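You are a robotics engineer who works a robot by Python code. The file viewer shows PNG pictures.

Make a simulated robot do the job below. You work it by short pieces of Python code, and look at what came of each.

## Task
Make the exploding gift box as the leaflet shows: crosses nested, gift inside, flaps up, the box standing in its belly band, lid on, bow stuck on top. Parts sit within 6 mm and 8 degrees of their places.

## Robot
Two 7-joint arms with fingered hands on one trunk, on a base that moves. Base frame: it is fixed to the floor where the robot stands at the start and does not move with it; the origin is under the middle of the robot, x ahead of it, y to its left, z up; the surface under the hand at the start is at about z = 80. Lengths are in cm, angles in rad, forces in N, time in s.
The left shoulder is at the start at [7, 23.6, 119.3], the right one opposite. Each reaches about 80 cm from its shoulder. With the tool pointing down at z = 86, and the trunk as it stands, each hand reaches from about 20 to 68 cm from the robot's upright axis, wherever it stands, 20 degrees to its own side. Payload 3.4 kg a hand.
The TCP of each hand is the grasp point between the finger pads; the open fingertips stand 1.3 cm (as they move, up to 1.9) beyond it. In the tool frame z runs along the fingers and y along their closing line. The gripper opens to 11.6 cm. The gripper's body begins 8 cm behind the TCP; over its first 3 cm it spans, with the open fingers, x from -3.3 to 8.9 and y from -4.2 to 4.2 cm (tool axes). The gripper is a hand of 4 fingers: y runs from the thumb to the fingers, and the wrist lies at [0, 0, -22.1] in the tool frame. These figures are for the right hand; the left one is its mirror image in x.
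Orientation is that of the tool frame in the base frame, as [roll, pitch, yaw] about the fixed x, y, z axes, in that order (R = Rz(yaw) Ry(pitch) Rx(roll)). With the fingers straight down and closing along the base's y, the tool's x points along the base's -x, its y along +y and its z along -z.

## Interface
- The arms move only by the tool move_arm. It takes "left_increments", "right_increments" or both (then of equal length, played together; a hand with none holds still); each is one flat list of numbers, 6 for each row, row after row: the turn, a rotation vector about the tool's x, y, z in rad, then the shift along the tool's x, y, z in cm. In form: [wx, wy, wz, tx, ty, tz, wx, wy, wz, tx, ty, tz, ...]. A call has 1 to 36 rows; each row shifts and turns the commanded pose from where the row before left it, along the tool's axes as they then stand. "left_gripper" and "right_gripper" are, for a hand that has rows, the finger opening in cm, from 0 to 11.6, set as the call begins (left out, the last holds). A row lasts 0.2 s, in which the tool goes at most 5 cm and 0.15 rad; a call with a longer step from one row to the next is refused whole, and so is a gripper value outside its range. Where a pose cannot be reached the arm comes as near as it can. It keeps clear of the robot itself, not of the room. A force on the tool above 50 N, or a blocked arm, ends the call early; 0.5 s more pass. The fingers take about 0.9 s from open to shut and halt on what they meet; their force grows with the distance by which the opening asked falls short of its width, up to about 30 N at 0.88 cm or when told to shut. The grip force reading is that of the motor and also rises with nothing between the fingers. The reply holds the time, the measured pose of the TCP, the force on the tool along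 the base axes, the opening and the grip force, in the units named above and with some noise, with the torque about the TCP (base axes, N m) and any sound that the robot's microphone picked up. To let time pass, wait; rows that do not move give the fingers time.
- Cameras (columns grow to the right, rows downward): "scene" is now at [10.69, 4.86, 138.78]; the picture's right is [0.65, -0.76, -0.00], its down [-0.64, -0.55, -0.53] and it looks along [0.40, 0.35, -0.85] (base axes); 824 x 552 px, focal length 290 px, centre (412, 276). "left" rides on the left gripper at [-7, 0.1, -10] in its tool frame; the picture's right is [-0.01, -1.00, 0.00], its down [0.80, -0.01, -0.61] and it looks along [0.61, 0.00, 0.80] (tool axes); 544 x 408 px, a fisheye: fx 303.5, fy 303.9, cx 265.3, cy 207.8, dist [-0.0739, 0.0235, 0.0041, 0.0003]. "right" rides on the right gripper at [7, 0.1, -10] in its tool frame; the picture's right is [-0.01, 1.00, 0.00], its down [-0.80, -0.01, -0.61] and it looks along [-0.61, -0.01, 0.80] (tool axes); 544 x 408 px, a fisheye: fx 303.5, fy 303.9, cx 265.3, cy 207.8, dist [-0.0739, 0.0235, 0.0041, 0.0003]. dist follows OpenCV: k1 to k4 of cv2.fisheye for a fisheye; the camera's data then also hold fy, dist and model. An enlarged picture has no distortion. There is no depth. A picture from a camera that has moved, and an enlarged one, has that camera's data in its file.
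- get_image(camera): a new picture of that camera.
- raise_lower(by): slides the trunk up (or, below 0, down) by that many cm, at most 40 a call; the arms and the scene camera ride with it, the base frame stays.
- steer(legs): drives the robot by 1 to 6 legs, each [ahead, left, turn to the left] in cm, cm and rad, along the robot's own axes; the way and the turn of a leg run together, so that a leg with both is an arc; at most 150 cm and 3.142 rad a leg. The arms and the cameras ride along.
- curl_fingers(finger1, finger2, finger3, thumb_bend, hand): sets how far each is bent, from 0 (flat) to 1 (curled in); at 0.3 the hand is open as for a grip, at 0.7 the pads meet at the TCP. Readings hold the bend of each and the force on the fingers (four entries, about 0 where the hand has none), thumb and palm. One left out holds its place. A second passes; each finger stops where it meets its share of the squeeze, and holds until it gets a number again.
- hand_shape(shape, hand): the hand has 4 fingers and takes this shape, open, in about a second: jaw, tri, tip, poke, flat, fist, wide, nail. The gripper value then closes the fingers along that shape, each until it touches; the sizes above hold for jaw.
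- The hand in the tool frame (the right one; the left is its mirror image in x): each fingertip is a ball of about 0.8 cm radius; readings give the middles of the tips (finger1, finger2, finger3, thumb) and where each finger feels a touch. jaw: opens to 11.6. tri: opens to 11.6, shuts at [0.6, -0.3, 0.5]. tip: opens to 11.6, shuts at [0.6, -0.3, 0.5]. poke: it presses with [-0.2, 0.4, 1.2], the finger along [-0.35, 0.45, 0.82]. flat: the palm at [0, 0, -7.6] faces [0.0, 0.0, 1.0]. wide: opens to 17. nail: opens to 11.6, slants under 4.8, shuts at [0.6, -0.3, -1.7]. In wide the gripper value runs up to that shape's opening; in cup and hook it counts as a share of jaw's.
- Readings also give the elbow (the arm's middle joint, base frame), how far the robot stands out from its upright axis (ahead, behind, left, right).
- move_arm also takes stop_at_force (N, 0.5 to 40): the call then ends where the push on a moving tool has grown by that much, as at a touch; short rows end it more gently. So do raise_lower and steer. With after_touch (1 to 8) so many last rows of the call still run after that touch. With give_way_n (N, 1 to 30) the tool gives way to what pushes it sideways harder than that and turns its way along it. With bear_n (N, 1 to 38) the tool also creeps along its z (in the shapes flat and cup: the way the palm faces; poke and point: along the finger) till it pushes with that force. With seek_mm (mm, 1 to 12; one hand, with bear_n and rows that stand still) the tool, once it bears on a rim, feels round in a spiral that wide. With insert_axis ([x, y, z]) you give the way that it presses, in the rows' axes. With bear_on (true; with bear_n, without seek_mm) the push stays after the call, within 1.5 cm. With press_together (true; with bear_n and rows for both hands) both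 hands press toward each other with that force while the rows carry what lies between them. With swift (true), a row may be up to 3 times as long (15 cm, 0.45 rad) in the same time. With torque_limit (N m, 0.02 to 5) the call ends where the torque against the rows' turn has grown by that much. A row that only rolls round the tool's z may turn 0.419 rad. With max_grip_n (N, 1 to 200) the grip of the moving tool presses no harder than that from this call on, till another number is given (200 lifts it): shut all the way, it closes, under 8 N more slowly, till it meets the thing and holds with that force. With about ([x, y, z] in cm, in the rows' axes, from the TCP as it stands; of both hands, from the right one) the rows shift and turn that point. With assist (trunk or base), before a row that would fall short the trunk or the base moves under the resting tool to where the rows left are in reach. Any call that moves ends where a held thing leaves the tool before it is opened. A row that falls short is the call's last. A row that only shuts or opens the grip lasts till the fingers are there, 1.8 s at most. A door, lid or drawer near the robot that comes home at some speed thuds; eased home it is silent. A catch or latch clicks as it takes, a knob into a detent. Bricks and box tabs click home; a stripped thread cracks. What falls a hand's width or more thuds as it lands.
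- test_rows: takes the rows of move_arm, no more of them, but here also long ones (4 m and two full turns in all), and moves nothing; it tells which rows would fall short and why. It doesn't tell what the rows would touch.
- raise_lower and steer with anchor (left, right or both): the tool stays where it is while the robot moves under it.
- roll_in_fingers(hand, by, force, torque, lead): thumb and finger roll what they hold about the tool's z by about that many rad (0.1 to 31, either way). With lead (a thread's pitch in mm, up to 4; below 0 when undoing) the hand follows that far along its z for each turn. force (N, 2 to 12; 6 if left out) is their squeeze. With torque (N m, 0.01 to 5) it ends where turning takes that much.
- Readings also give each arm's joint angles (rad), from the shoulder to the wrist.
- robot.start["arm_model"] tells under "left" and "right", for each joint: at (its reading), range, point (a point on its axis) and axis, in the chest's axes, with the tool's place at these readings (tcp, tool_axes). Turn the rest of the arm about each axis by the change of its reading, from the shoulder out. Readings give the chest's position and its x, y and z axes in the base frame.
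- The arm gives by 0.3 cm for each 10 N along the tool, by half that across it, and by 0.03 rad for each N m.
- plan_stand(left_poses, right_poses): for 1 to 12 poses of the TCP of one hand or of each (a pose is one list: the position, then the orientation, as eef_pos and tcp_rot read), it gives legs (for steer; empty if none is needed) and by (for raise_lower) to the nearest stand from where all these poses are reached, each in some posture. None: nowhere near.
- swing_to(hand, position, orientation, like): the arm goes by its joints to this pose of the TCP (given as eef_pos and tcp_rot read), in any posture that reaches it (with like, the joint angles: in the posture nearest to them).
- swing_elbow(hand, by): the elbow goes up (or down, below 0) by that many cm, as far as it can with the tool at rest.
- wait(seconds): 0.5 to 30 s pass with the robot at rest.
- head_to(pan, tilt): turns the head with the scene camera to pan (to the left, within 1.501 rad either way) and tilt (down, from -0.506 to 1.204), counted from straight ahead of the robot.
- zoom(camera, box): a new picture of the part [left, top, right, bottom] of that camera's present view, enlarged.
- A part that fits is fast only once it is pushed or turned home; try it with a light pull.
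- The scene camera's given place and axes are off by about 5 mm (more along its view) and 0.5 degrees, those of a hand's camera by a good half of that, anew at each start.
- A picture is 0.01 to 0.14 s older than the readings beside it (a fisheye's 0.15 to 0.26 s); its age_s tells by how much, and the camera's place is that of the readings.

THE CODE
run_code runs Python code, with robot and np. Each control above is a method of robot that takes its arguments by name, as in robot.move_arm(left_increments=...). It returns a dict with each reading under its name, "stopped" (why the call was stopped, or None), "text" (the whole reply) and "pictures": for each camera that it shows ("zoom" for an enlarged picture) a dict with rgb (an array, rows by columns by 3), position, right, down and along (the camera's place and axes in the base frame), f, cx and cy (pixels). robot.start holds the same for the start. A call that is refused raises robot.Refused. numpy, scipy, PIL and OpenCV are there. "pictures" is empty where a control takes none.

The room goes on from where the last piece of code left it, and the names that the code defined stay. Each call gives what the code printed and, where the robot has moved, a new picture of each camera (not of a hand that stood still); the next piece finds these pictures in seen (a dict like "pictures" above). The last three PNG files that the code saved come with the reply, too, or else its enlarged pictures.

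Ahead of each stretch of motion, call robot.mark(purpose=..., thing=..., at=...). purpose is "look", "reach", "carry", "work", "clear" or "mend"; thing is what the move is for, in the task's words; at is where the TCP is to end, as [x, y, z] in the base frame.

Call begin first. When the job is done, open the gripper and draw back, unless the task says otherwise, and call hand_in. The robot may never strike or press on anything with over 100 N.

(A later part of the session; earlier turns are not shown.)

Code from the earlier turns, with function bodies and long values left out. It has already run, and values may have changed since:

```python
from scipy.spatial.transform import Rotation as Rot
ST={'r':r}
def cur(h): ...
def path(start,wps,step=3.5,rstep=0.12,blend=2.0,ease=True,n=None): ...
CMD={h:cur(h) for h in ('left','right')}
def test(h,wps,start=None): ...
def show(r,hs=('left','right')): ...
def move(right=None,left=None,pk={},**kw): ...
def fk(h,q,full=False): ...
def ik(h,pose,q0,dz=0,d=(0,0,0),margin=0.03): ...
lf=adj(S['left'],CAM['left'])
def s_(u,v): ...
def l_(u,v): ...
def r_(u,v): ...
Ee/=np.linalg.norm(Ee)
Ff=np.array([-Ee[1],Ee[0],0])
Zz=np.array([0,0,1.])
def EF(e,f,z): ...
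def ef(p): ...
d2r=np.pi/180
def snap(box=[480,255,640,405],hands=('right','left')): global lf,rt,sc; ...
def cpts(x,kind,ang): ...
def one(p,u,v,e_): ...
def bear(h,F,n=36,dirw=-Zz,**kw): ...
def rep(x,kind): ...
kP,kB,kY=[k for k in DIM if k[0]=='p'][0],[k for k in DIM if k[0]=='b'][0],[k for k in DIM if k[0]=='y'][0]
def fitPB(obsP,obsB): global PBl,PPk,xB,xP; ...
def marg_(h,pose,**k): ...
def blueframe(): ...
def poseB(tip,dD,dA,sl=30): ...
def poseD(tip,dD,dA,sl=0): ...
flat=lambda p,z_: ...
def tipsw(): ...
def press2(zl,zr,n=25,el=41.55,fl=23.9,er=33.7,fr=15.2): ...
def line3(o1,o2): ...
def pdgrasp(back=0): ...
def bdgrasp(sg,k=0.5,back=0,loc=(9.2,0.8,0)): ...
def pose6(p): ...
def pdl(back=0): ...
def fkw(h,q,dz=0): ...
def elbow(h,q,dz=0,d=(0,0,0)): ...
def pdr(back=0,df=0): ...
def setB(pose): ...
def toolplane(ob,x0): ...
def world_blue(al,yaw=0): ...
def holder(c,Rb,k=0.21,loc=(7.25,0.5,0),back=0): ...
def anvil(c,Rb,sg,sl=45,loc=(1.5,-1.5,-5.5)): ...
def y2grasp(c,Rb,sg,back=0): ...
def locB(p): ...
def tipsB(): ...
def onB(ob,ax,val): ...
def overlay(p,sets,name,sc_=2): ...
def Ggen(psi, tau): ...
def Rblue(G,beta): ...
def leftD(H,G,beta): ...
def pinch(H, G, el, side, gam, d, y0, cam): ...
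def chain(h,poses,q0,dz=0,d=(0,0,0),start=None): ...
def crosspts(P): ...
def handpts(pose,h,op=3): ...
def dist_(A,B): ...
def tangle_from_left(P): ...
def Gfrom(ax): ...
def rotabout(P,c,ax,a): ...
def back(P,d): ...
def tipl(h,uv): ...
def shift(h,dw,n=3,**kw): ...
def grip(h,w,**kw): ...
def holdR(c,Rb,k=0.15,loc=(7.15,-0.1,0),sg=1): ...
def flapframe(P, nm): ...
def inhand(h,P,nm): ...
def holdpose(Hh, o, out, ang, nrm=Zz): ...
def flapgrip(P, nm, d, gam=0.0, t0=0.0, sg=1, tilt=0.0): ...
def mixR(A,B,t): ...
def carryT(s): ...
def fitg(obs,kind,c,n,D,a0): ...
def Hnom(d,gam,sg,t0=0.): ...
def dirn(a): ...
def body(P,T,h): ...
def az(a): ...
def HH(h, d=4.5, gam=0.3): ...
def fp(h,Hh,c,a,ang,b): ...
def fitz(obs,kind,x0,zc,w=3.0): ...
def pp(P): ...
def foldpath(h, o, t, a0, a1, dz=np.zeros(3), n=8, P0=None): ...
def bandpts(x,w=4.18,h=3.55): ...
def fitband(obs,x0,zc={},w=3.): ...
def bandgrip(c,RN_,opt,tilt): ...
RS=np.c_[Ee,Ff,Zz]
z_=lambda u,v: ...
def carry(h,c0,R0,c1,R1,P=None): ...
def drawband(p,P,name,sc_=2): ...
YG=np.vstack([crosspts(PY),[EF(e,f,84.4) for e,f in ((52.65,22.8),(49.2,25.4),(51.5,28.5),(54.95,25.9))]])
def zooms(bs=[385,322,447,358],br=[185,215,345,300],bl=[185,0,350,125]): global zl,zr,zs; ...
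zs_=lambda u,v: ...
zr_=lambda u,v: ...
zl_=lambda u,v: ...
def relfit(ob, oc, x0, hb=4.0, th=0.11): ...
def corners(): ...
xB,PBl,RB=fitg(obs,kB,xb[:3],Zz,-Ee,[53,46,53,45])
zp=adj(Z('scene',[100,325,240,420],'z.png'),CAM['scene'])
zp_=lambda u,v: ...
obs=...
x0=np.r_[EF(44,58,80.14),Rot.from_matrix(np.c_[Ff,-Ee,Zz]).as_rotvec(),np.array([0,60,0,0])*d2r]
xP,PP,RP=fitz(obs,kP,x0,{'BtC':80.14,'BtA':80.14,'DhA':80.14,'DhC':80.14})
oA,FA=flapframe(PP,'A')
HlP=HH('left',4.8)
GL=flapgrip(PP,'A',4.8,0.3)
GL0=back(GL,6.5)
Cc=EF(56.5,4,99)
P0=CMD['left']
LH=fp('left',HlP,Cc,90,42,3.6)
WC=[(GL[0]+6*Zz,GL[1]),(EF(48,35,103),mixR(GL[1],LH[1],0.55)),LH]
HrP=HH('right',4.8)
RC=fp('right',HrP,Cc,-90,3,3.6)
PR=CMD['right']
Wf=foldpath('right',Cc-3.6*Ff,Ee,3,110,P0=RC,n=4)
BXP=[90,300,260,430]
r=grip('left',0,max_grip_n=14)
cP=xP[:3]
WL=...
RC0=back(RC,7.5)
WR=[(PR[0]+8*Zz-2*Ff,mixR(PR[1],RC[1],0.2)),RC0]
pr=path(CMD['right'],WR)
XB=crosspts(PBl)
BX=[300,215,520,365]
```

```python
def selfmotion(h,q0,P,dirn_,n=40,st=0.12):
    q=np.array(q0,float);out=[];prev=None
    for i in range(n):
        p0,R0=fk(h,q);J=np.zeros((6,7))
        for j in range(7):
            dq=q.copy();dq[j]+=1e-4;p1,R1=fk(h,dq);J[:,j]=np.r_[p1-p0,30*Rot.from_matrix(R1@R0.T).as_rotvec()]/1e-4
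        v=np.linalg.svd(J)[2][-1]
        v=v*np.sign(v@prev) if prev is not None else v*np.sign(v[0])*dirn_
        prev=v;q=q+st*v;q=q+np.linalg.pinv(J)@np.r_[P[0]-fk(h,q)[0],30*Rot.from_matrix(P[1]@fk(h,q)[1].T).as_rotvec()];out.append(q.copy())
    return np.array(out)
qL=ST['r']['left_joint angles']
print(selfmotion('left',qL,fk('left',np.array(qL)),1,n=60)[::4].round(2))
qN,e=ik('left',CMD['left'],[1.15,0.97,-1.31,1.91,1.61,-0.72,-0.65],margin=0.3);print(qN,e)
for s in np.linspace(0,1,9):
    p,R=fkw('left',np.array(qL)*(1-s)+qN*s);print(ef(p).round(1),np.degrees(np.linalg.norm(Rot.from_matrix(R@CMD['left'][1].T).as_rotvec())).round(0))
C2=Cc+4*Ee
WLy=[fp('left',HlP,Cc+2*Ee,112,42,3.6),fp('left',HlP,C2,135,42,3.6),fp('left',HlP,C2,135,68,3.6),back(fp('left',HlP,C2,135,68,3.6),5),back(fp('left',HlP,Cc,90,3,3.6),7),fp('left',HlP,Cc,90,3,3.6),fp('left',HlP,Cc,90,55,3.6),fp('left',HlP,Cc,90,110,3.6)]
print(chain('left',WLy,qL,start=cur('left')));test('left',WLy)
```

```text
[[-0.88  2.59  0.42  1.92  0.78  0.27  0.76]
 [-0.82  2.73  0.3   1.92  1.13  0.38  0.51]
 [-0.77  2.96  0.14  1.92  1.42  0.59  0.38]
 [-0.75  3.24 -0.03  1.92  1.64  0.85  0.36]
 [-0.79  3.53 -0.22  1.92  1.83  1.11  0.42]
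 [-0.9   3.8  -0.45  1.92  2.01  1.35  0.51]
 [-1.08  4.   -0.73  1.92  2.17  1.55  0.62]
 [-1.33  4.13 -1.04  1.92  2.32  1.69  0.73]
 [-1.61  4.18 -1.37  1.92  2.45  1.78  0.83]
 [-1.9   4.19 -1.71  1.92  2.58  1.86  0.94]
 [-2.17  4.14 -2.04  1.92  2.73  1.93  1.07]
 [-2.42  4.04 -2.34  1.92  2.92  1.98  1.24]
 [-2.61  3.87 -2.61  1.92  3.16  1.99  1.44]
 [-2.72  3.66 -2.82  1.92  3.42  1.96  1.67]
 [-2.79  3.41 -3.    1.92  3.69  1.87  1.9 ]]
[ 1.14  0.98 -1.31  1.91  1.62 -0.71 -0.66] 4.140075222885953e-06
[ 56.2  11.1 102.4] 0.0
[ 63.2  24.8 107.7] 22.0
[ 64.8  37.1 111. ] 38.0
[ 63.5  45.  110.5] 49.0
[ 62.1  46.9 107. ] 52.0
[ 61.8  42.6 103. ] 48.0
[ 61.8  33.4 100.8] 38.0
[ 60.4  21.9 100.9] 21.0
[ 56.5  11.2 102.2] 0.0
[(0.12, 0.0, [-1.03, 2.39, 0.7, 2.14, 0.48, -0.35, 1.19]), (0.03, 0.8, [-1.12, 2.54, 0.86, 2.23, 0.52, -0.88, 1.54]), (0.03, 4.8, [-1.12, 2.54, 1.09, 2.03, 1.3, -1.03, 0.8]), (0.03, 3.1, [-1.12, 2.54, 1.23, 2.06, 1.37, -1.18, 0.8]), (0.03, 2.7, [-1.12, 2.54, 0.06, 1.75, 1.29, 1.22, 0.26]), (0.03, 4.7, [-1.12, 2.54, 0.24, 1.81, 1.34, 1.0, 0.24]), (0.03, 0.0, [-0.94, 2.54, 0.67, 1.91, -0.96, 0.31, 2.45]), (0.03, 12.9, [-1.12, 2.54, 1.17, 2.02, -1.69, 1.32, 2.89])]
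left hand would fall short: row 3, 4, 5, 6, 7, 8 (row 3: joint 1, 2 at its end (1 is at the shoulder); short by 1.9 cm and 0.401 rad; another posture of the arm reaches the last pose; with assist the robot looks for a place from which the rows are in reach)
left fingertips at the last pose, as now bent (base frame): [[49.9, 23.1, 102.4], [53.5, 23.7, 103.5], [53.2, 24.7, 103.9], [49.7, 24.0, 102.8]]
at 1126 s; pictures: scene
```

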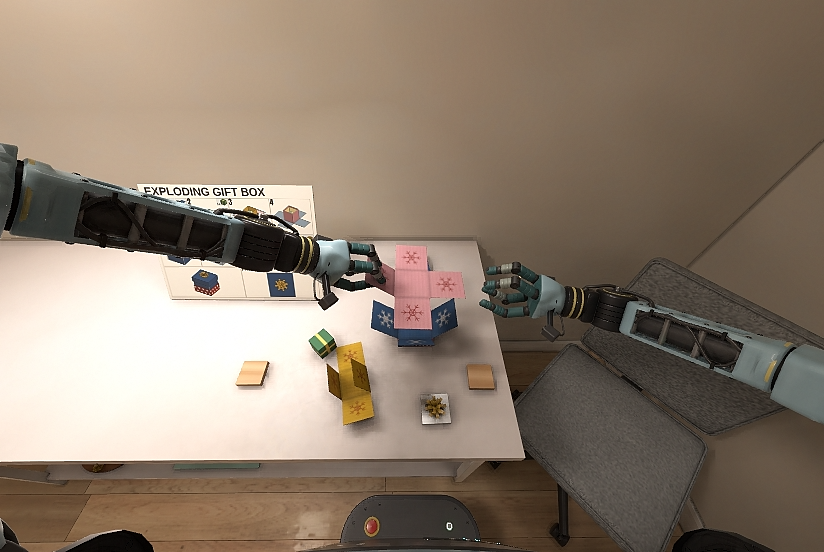

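```python
obs={'DtA':[s_(542,166)],'DtC':[s_(709,173),r_(534,355)],'DhA':[s_(536,298)],'DhC':[s_(720,308)],'CtD':[s_(900,314),r_(497,376),l_(324,163)],'CtB':[s_(926,459),r_(480,194),l_(301,28)],'BhC':[s_(729,459)],'BhA':[s_(533,452)],'BtA':[s_(529,627)],'BtC':[s_(740,631)],'AtB':[s_(368,366)],'AhD':[r_(542,153)],'AtD':[l_(510,572)],'AhB':[l_(518,125)]}
xP,PP,RP=fitg(obs,kP,Cc,Zz,Ee,[0,42,0,0])
oA,FA=flapframe(PP,'A');oC,FC=flapframe(PP,'C');print(ef(oA),ef(oC),inhand('left',PP,'A'))
GR=flapgrip(PP,'C',4.8,-0.3);print(pp(GR))
aC=np.degrees(np.arcsin(FC[2,0]));W=foldpath('right',oC,FC[:,1],aC,110,dz=(oA[2]-oC[2])*Zz,P0=GR)
print(aC,dist_(handpts(W[-1],'right',0),handpts(cur('left'),'left',0)));test('right',[GR]+W)
WA=foldpath('left',oA,FA[:,1],42,68,n=2);test('left',WA+[back(WA[-1],5)])
```

```text
[0.04 0.04 0.03 0.09 0.1  0.04 0.05 0.07 0.01 0.01 0.14 0.02 0.04 0.04 0.04 0.01 0.12 0.11 0.04]
pink c [56.37  3.98 99.07] n [-0.02 -0.08  1.  ] D [ 1.   -0.    0.02] ang DABC [ 3. 38.  0.  2.]
   {'DhC': [60.0, 0.5, 98.9], 'DhA': [60.0, 7.4, 99.4], 'BhC': [52.8, 0.5, 98.7], 'BhA': [52.8, 7.5, 99.3], 'DtC': [67.0, 0.4, 99.3], 'DtA': [67.0, 7.4, 99.9], 'CtD': [59.8, -6.7, 98.5], 'CtB': [52.8, -6.7, 98.4]}
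[56.37  7.56 99.36] [56.36  0.39 98.79] (array([ 4.77, -0.02, -0.23]), array([[ 0.29,  0.01, -0.96],
       [-0.96, -0.01, -0.29],
       [-0.01,  1.  ,  0.01]]))
p [56.34 -4.41 98.56] z [0.3  0.95 0.05] y [-0.02 -0.05  1.  ] x [-0.95  0.3  -0.  ]
-2.772967528735405 1.886691438239564
every row is in reach
right fingertips at the last pose, as now bent (base frame): [[50.2, 21.7, 102.0], [53.5, 23.2, 103.0], [55.1, 18.2, 105.0], [51.8, 16.7, 103.9]]
every row is in reach
left fingertips at the last pose, as now bent (base frame): [[47.0, 27.0, 107.2], [50.3, 28.5, 108.4], [49.9, 29.5, 108.0], [46.7, 27.9, 106.9]]
at 1126 s; pictures: scene
```

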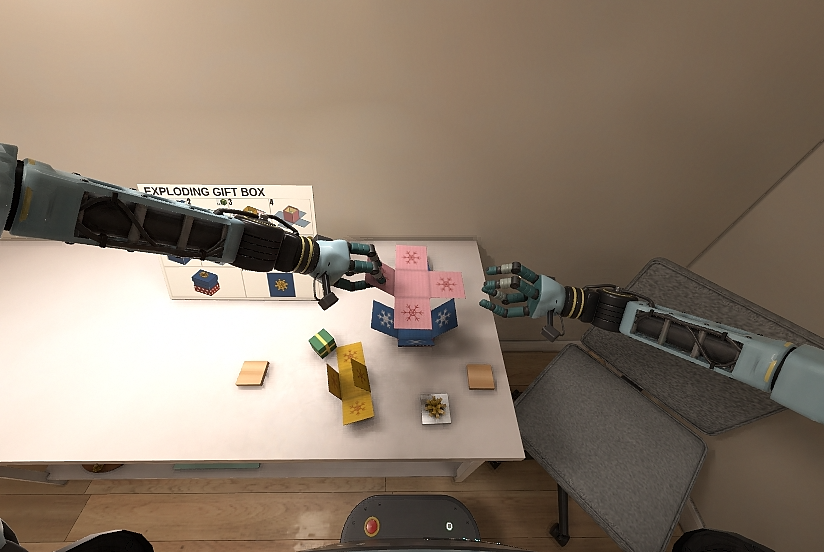

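```python
robot.mark(purpose='reach',thing='pink cross (opposite flap)',at=list(map(float,GR[0])))
move(right=[GR],pk=dict(step=2.5))
r=grip('right',0,max_grip_n=14);off=np.array(r['right_fingertips'])[:,1].mean();print('offset',off,r['left_force'])
oC2=oC+cur('right')[1][:,1]*off
tilt=np.degrees(np.arcsin((oA[2]-oC2[2])/7.2));print('tilt',tilt)
W=foldpath('right',oC2,FC[:,1],aC,111-tilt);print(dist_(handpts(W[-1],'right',0),handpts(cur('left'),'left',0)))
robot.mark(purpose='work',thing='pink cross: crease the second flap',at=list(map(float,W[-1][0])))
r=move(right=W,pk=dict(blend=0.3,rstep=0.11),stop_at_force=10);print(r['left_force'])
S=snap(BX)
```

```text
t 1127.6 stopped None
right pos [54.67, 14.1, 98.58] rot [1.523, -0.003, -3.119] F [-0.3, 0.1, 0.5] T [0.03, 0.04, 0.02] w 4.09 gf 0.1 ff [0.1, 0.0, 0.1, 0.1, 0.0, 0.0]
   tips [[1.92, 2.83, 0.35], [-1.9, 2.8, 0.5], [-1.85, -2.83, 0.41], [1.95, -2.77, 0.34]] q [0.949, 0.901, -1.55, 1.459, 0.255, 0.827, 0.801] elbow [37.44, -27.84, 112.87]
  + left_touch : [[-1.8, 0.12, 0.59], [1.91, 0.18, 0.35], [1.75, 0.1, 0.41], [-1.88, -0.04, 0.43]]
  + right joints allow a turn about the tool's z of : [2.443, -4.538]
right w 0.0 [9.2, 11.7, 9.0, 0.1, 11.9, 0.0] F [-1.2, 1.7, -0.2] None
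offset 0.015000000000000013 [-0.4, -0.7, 0.4]
tilt 4.391690989477442
2.3310252153293463
t 1134.1 stopped None
right pos [52.44, 19.92, 103.46] rot [-2.832, 0.303, -2.728] F [0.1, -2.3, 0.5] T [-0.08, 0.04, 0.09] w 0.0 gf 14.5 ff [11.3, 14.4, 11.2, 0.0, 15.8, 0.0]
   tips [[1.9, 0.64, 0.43], [-1.94, 0.53, 0.46], [-1.76, -0.53, 0.34], [1.91, -0.44, 0.35]] q [2.302, -0.197, -2.431, 1.513, -1.019, 1.019, 2.765] elbow [34.51, -0.84, 140.11]
  + left_touch : [[-1.85, 0.05, 0.31], [1.86, 0.21, 0.38], [1.78, -0.02, 0.49], [-1.93, -0.06, 0.52]]
  + right_touch : [[1.84, 0.08, 0.46], [-1.79, 0.1, 0.53], [-1.93, -0.13, 0.43], [1.84, 0.04, 0.4]]
  + right joints allow a turn about the tool's z of : [0.175, -5.76]
[0.7, 2.2, -0.5]
at 1134 s; pictures: scene, right, scene.png, right.png, left.png
```

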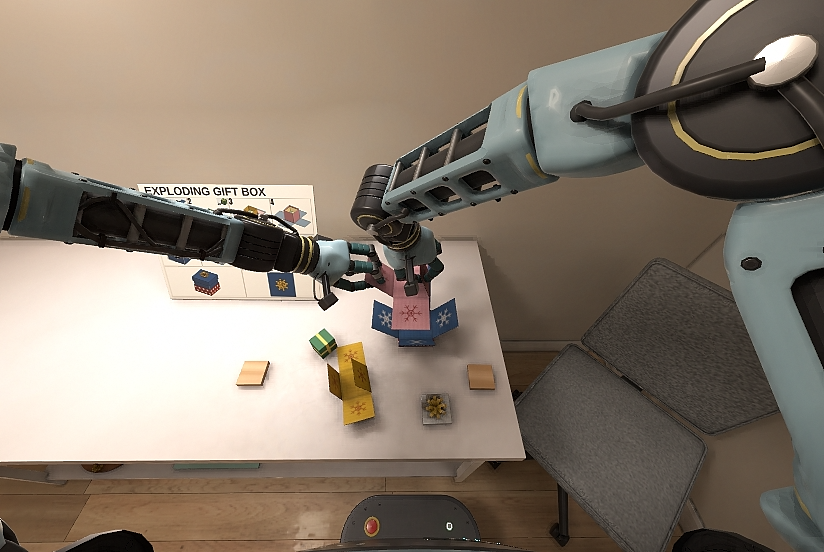

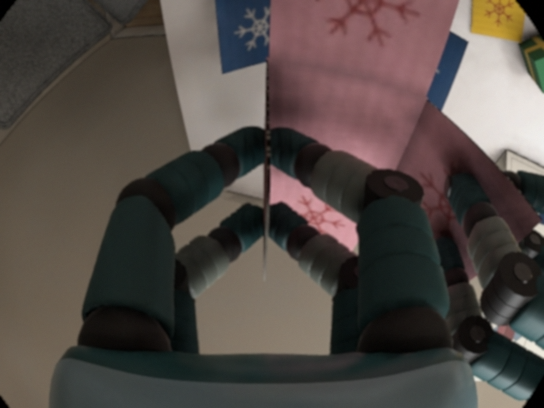

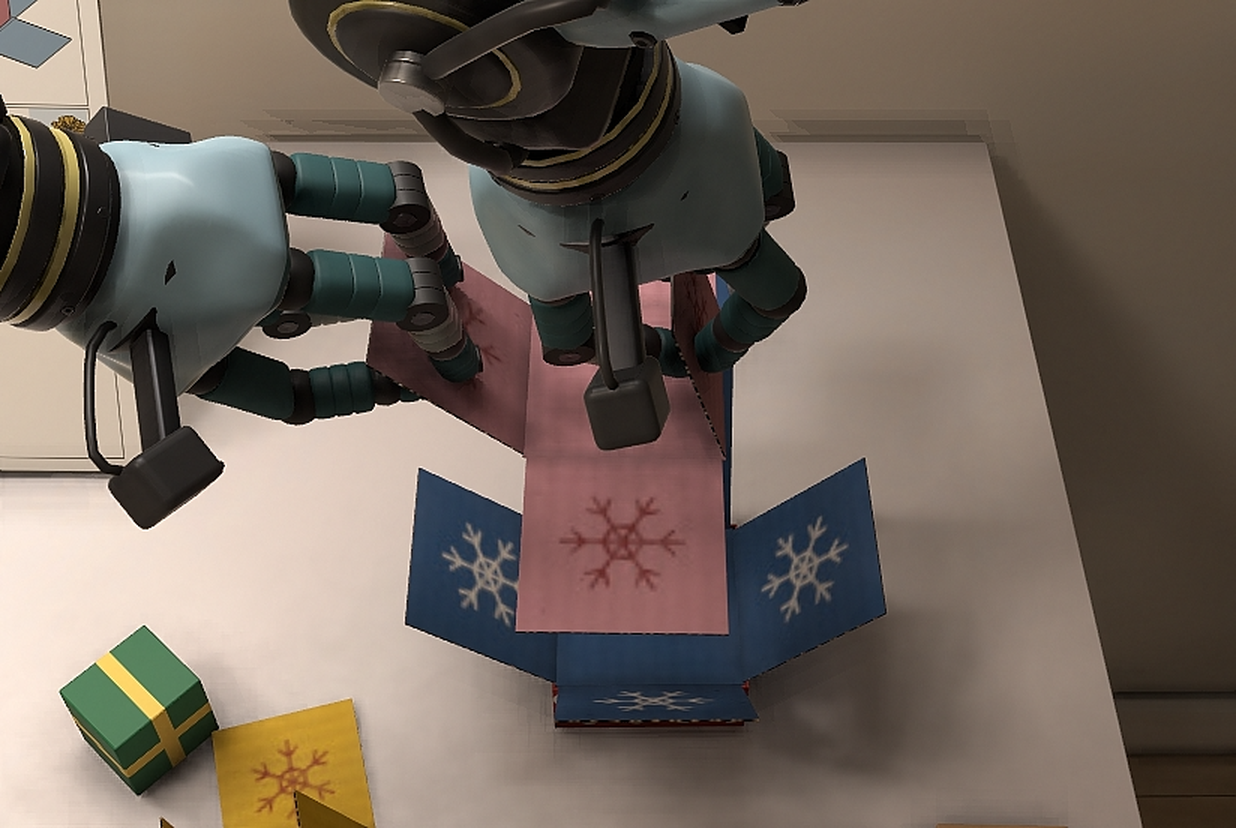

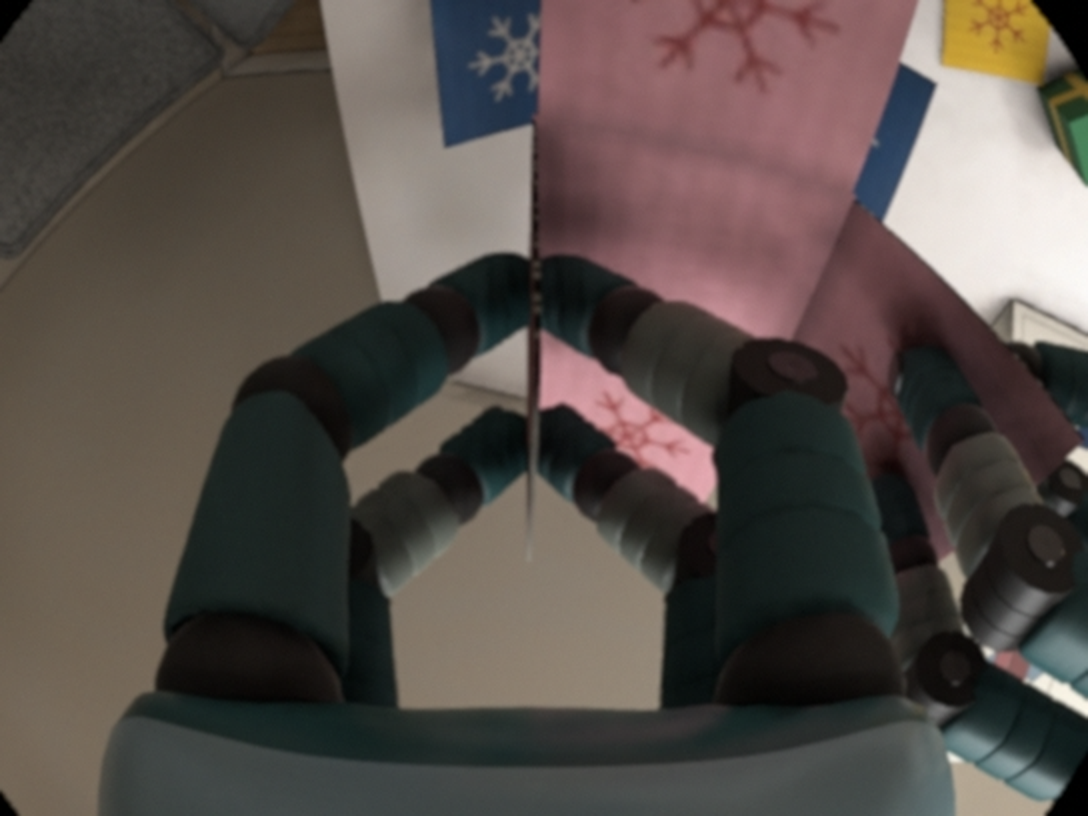

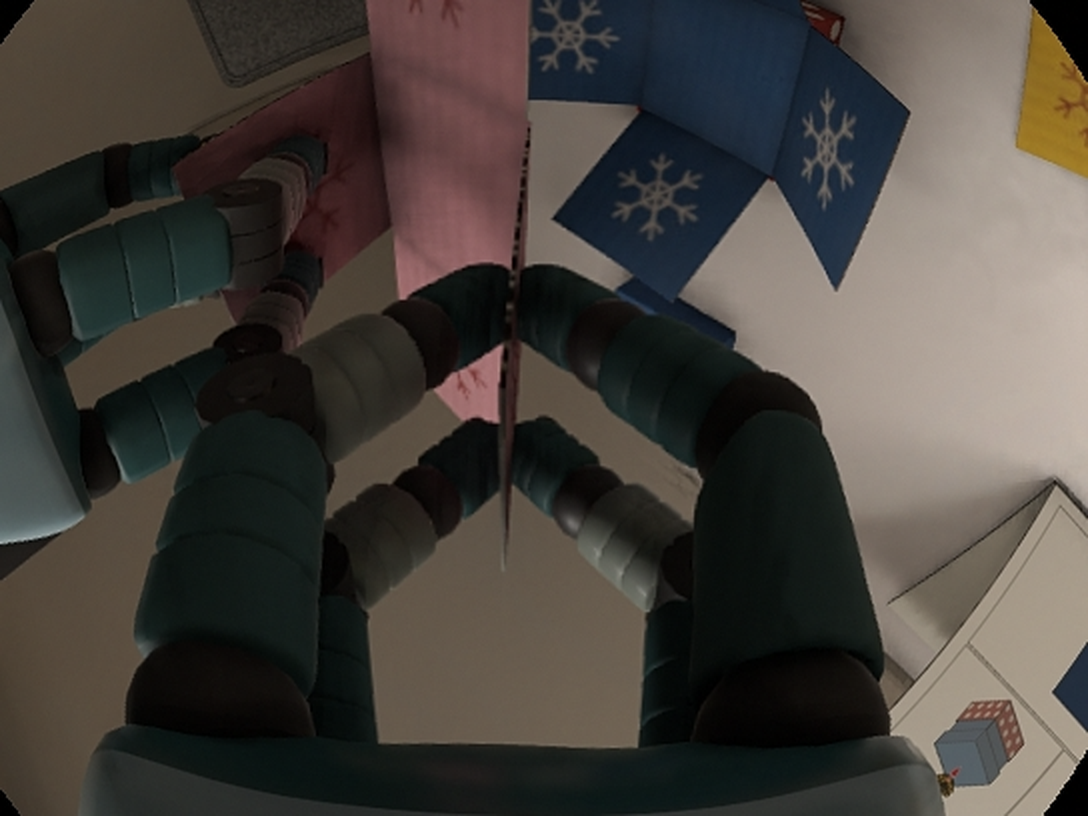

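```python
W=foldpath('right',oC2,FC[:,1],111-tilt,38-tilt)
robot.mark(purpose='work',thing='pink cross: ease the second flap back',at=list(map(float,W[-1][0])))
r=move(right=W,pk=dict(blend=0.3,rstep=0.13));print(r['left_force'])
WA=foldpath('left',oA,FA[:,1],42,61+tilt,n=2)
robot.mark(purpose='work',thing='pink cross: leave the first flap raised',at=list(map(float,WA[-1][0])))
r=move(left=WA,pk=dict(blend=0.3,rstep=0.12));print(r['right_force'])
L2=back(CMD['left'],6)
robot.mark(purpose='clear',thing='pink cross',at=list(map(float,L2[0])))
grip('left',3.0)
move(left=[L2])
S=snap(BX)
```

```text
t 1137.0 stopped None
right pos [54.32, 14.66, 101.48] rot [2.135, 0.184, -3.073] F [-0.1, 0.6, -0.4] T [0.04, -0.07, 0.01] w 0.0 gf 13.8 ff [11.9, 13.8, 11.9, 0.0, 13.7, 0.0]
   tips [[1.84, 0.82, 0.45], [-1.94, 0.53, 0.46], [-1.76, -0.53, 0.34], [1.92, -0.42, 0.46]] q [1.587, 1.002, -1.93, 1.855, -0.763, 0.387, 1.866] elbow [39.26, -29.24, 123.37]
  + left_touch : [[-1.78, 0.19, 0.42], [1.88, 0.17, 0.3], [1.81, 0.13, 0.48], [-1.91, 0.01, 0.34]]
  + right_touch : [[2.01, 0.21, 0.4], [-1.84, 0.01, 0.5], [-1.92, -0.14, 0.39], [1.89, 0.15, 0.41]]
  + right joints allow a turn about the tool's z of : [2.094, -5.236]
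[-0.1, -0.6, 0.8]
t 1138.5 stopped None
left pos [50.17, 27.42, 103.48] rot [2.691, -0.28, 0.461] F [-0.4, -0.7, 0.3] T [0.0, 0.03, -0.04] w 0.0 gf 14.4 ff [14.6, 12.5, 13.1, 0.0, 13.3, 0.1]
   tips [[-1.84, 0.64, 0.46], [1.91, 0.69, 0.31], [1.91, -0.38, 0.46], [-1.83, -0.52, 0.44]] q [-0.981, 2.559, 0.838, 1.911, -1.337, 0.572, 2.819] elbow [18.74, 50.26, 135.47]
  + left_touch : [[-1.81, 0.12, 0.49], [1.93, 0.14, 0.33], [1.83, -0.01, 0.33], [-1.87, 0.03, 0.41]]
  + right_touch : [[1.89, 0.23, 0.44], [-1.84, -0.03, 0.53], [-1.88, -0.08, 0.38], [1.87, -0.05, 0.4]]
  + left joints allow a turn about the tool's z of : [5.76, -0.175]
[0.2, 0.3, -0.4]
left w 2.97 [0.1, 0.0, 0.0, 0.0, 0.0, 0.0] F [0.4, 0.3, -0.2] None
t 1140.9 stopped None
left pos [47.66, 29.08, 108.65] rot [2.688, -0.281, 0.461] F [0.3, 0.0, -0.8] T [0.01, -0.03, 0.0] w 2.98 gf 0.0 ff [0.0, 0.0, 0.0, 0.1, 0.0, 0.0]
   tips [[-1.95, 2.38, 0.53], [1.91, 2.32, 0.34], [1.89, -2.32, 0.45], [-1.77, -2.28, 0.55]] q [-0.84, 2.428, 0.859, 2.007, -1.239, 0.686, 2.742] elbow [14.69, 52.02, 137.52]
  + right_touch : [[1.85, 0.14, 0.5], [-1.79, 0.0, 0.37], [-1.82, -0.06, 0.45], [1.86, 0.07, 0.38]]
  + left joints allow a turn about the tool's z of : [5.76, -0.349]
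at 1141 s; pictures: scene, right, left, scene.png, right.png, left.png
```

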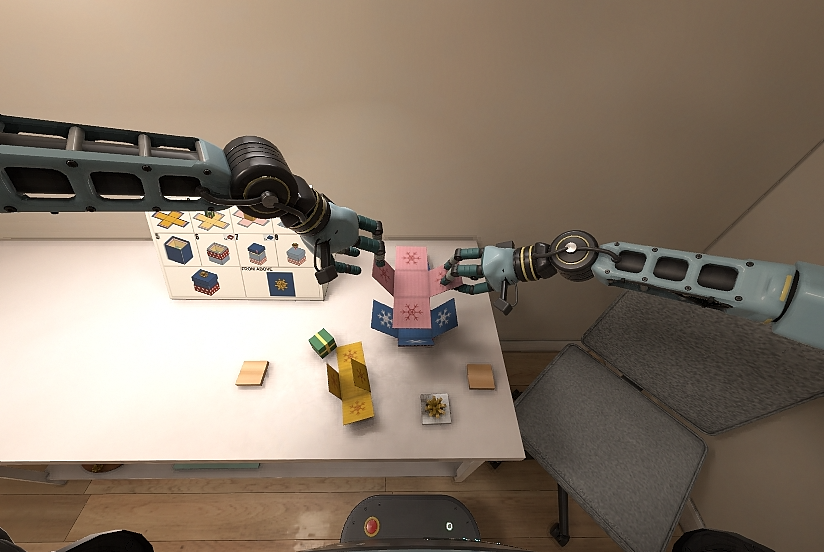

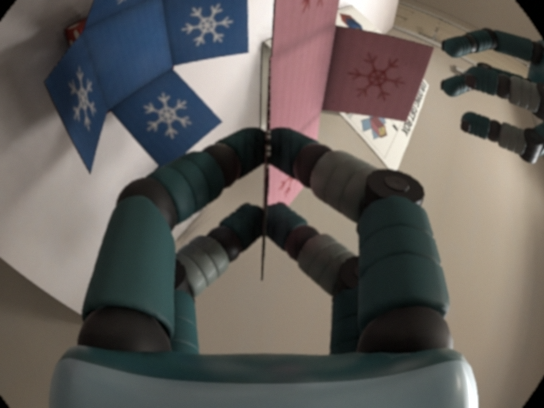

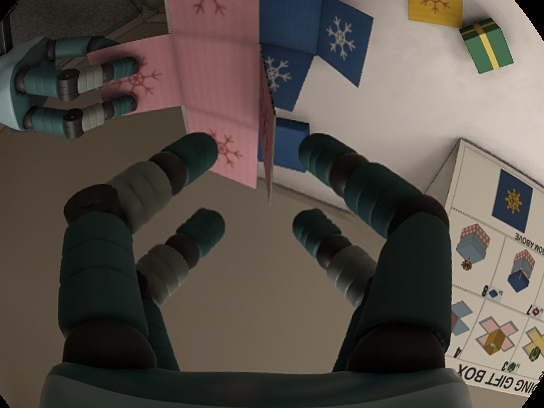

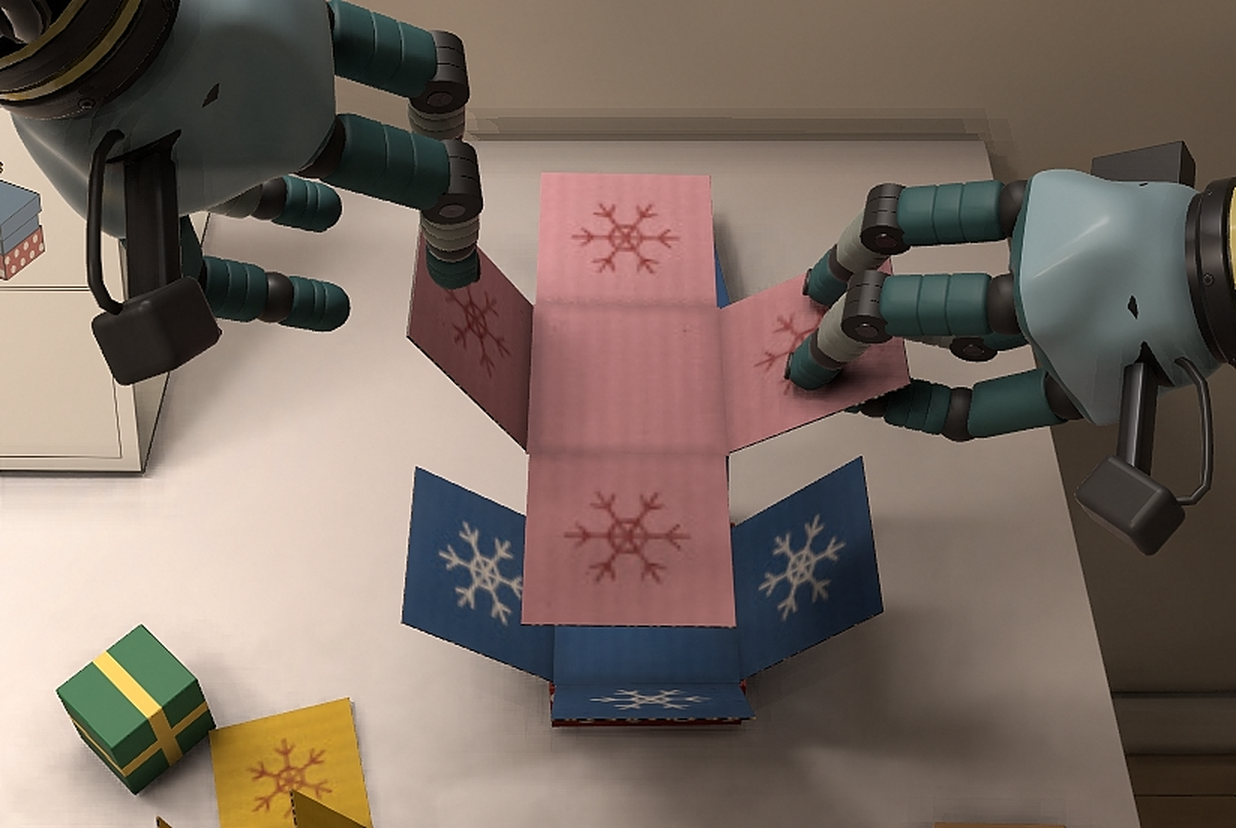

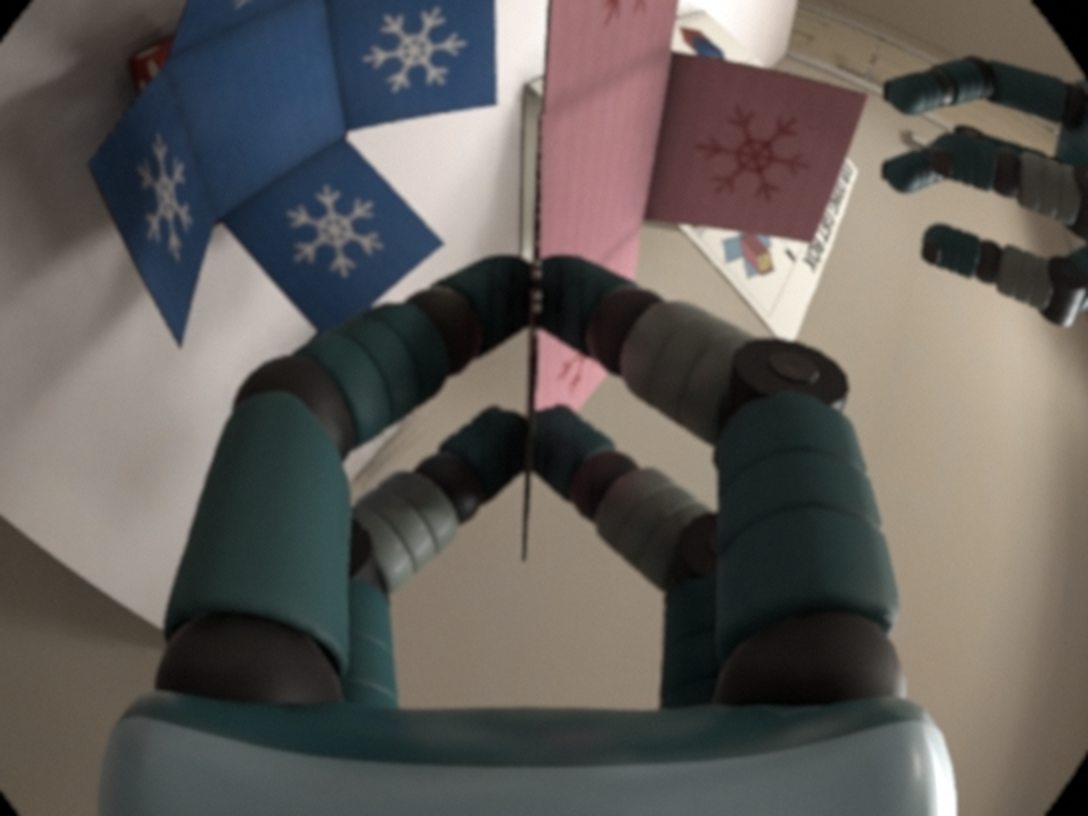

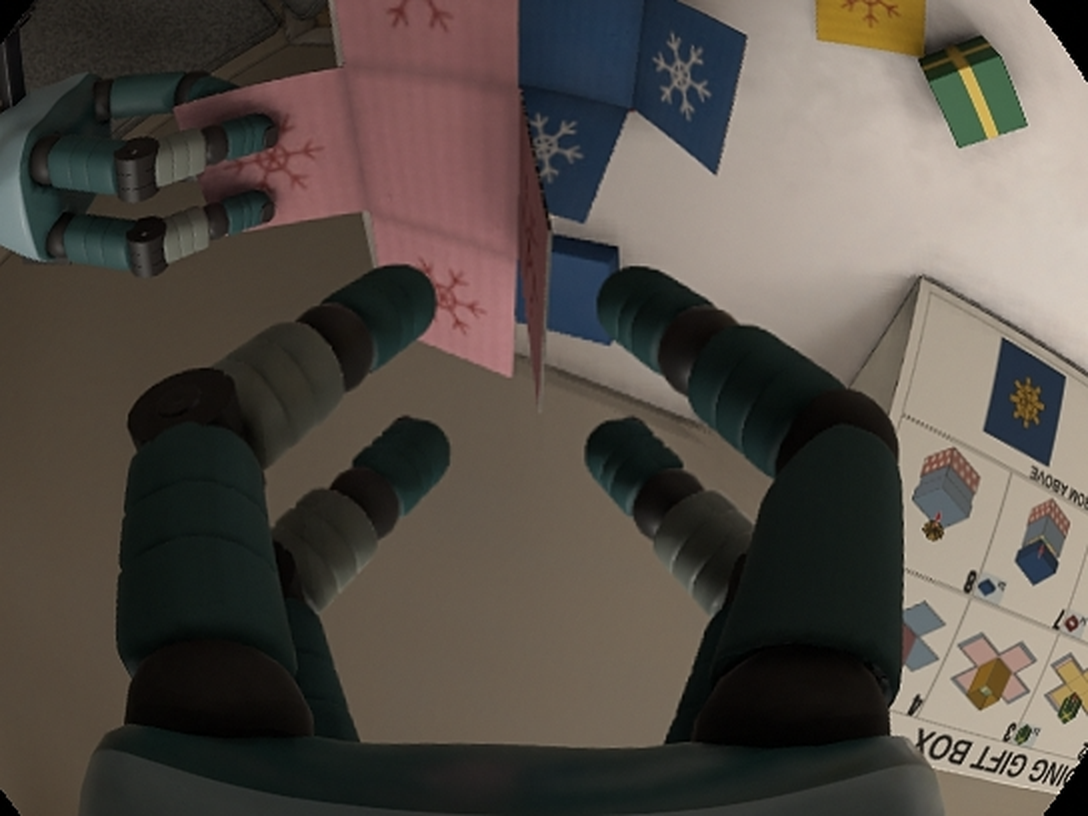

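```python
obs={'DtA':[s_(542,173),l_(513,377)],'DtC':[s_(710,175)],'DhA':[s_(535,304),r_(646,220)],'DhC':[s_(720,308),l_(366,211)],'CtD':[r_(524,561)],'CtB':[s_(910,382),l_(174,106)],'BhC':[s_(728,452),r_(541,116),l_(343,68)],'BhA':[s_(528,453),r_(672,54),l_(520,89)],'BtA':[s_(522,625)],'BtC':[s_(736,626)],'AtB':[s_(407,336),r_(866,96),l_(550,229)],'AtD':[r_(812,243),l_(540,412)]}
xP,PP,RP=fitg(obs,kP,Cc,Zz,Ee,[0,60,0,38])
C2=EF(60.5,4,99);R2t=Rot.from_rotvec(-45*d2r*Zz).as_matrix()@RS
RT=carry('right',xP[:3],RP,C2,R2t);RM=carry('right',xP[:3],RP,(C2+xP[:3])/2,Rot.from_rotvec(-22*d2r*Zz).as_matrix()@RS)
print(chain('right',[RM,RT],ST['r']['right_joint angles'],start=cur('right')));test('right',[RM,RT])
LB=fp('left',HlP,C2,135,2,3.6);LB0=back(LB,6.5)
qL=np.array(ST['r']['left_joint angles'])
for q0 in ([-0.3,0.6,-0.4,2.3,0,-0.5,0.2],[0.3,1.0,-0.9,2.3,0,-0.5,0.6]):
  for nm,T in (('LB0',LB0),('out',(EF(48,22,102),fp('left',HlP,C2,118,15,3.6)[1]))):
    qN,e=ik('left',T,q0,margin=0.1);print(nm,qN.round(2),round(e,2))
    print('   ',[ef(fkw('left',qL*(1-s)+qN*s)[0]).round(0).tolist() for s in np.linspace(0,1,9)])
```

```text
[0.02 0.01 0.04 0.08 0.2  0.09 0.24 0.11 0.11 0.08 0.13 0.19 0.11 0.06 0.11 0.06 0.   0.03 0.05 0.12 0.05 0.09 0.06]
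pink c [56.1   4.08 99.21] n [ 0.02 -0.01  1.  ] D [ 1.   -0.02 -0.02] ang DABC [ 4. 58.  1. 33.]
   {'DhC': [59.6, 0.5, 99.1], 'DhA': [59.8, 7.5, 99.2], 'BhC': [52.4, 0.6, 99.2], 'BhA': [52.6, 7.6, 99.3], 'DtC': [66.7, 0.4, 99.4], 'DtA': [66.8, 7.4, 99.5], 'CtD': [59.5, -5.6, 102.8], 'CtB': [52.5, -5.5, 103.0]}
[(0.12, 0.0, [2.01, 0.85, -2.45, 2.12, -0.09, -0.25, 1.57]), (0.27, 0.0, [1.8, 0.74, -2.2, 2.24, 0.2, -0.91, 1.52])]
every row is in reach
right fingertips at the last pose, as now bent (base frame): [[51.6, 18.0, 101.2], [54.5, 15.5, 101.9], [54.2, 15.0, 101.0], [51.5, 17.3, 100.4]]
LB0 [-0.51  0.37 -0.33  2.27 -0.06 -0.13  0.19] 0.0
    [[54.0, 12.0, 109.0], [55.0, 18.0, 108.0], [55.0, 23.0, 106.0], [54.0, 26.0, 105.0], [53.0, 27.0, 103.0], [52.0, 27.0, 100.0], [50.0, 24.0, 98.0], [49.0, 20.0, 98.0], [49.0, 13.0, 99.0]]
out [-0.79  1.28  0.18  2.36  0.32  0.02  0.56] 0.0
    [[54.0, 12.0, 109.0], [53.0, 14.0, 108.0], [51.0, 15.0, 107.0], [50.0, 16.0, 107.0], [50.0, 18.0, 107.0], [50.0, 19.0, 107.0], [50.0, 20.0, 106.0], [49.0, 22.0, 104.0], [48.0, 22.0, 102.0]]
LB0 [-0.5   0.41 -0.36  2.27 -0.34 -0.13  0.49] 0.0
    [[54.0, 12.0, 109.0], [55.0, 18.0, 108.0], [55.0, 23.0, 106.0], [54.0, 26.0, 104.0], [53.0, 27.0, 102.0], [51.0, 27.0, 100.0], [50.0, 24.0, 98.0], [49.0, 19.0, 98.0], [49.0, 13.0, 99.0]]
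out [-0.78  1.28  0.18  2.36  0.13  0.02  0.76] 0.0
    [[54.0, 12.0, 109.0], [53.0, 14.0, 108.0], [52.0, 16.0, 107.0], [51.0, 17.0, 107.0], [50.0, 18.0, 106.0], [50.0, 19.0, 106.0], [50.0, 21.0, 105.0], [49.0, 22.0, 104.0], [48.0, 22.0, 102.0]]
at 1141 s; pictures: scene
```

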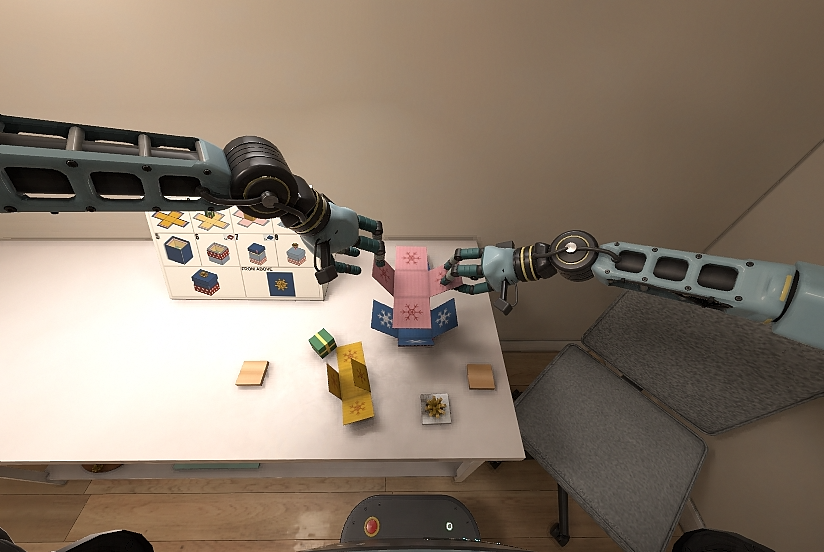

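```python
qN,e=ik('left',LB0,[-0.3,0.6,-0.5,2.3,-0.3,-0.2,0.5],margin=0.1)
Pg=cpts(np.r_[C2,Rot.from_matrix(R2t).as_rotvec()],kP,xP[6:]);X=np.vstack([crosspts(Pg),XB,YG])
print(qN.round(2),[round(dist_(handpts(fkw('left',qL*(1-s)+qN*s),'left',4),(X,np.zeros(len(X)))),1) for s in np.linspace(0,1,11)])
print([ef(handpts(fkw('left',qL*(1-s)+qN*s),'left',4)[0][-2]).round(0).tolist() for s in np.linspace(0,1,6)])
robot.mark(purpose='carry',thing='pink cross (turn it for the hand-over)',at=list(map(float,RT[0])))
move(right=[RM,RT])
robot.mark(purpose='reach',thing='pink cross (third flap)',at=list(map(float,LB0[0])))
r=robot.swing_to(hand='left',position=list(map(float,LB0[0])),orientation=list(map(float,Rot.from_matrix(LB0[1]).as_euler('xyz'))),like=list(map(float,qN)));ST['r']=r;CMD['left']=LB0;show(r,('left',))
S=snap(BX)
```

```text
[-0.5   0.41 -0.36  2.27 -0.35 -0.13  0.51] [7.0, 7.5, 9.0, 10.0, 10.9, 11.3, 10.9, 8.3, 5.9, 5.4, 3.1]
[[48.0, 21.0, 128.0], [47.0, 34.0, 123.0], [42.0, 41.0, 115.0], [36.0, 41.0, 106.0], [32.0, 34.0, 100.0], [29.0, 23.0, 100.0]]
t 1144.1 stopped None
right pos [52.65, 16.13, 101.37] rot [2.145, 0.203, 2.445] F [-0.6, 0.2, 0.6] T [0.04, -0.01, -0.02] w 0.0 gf 13.3 ff [12.8, 13.3, 12.8, 0.0, 13.3, 0.0]
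   tips [[1.92, 0.6, 0.36], [-1.89, 0.43, 0.39], [-1.76, -0.53, 0.34], [1.83, -0.42, 0.35]] q [1.953, 0.63, -2.365, 2.255, 0.155, -0.894, 1.721] elbow [42.3, -21.05, 131.04]
  + right_touch : [[1.93, 0.21, 0.47], [-1.82, 0.04, 0.44], [-1.87, -0.2, 0.38], [1.95, 0.14, 0.43]]
  + right joints allow a turn about the tool's z of : [3.491, -4.887]
t 1147.5 stopped None
left pos [42.03, 27.99, 99.41] rot [1.606, -0.013, 1.411] F [0.0, -0.1, -0.6] T [0.0, 0.0, 0.01] w 2.98 gf 0.0 ff [0.0, 0.1, 0.1, 0.0, 0.0, 0.0]
   tips [[-1.95, 2.38, 0.53], [1.91, 2.32, 0.34], [1.89, -2.32, 0.45], [-1.77, -2.28, 0.55]] q [-0.497, 0.408, -0.361, 2.272, -0.38, -0.14, 0.524] elbow [-9.47, 37.8, 100.54]
  + right_touch : [[1.89, 0.18, 0.42], [-1.79, 0.01, 0.37], [-1.89, -0.06, 0.46], [1.85, 0.12, 0.37]]
at 1147 s; pictures: scene, right, left, scene.png, right.png, left.png
```

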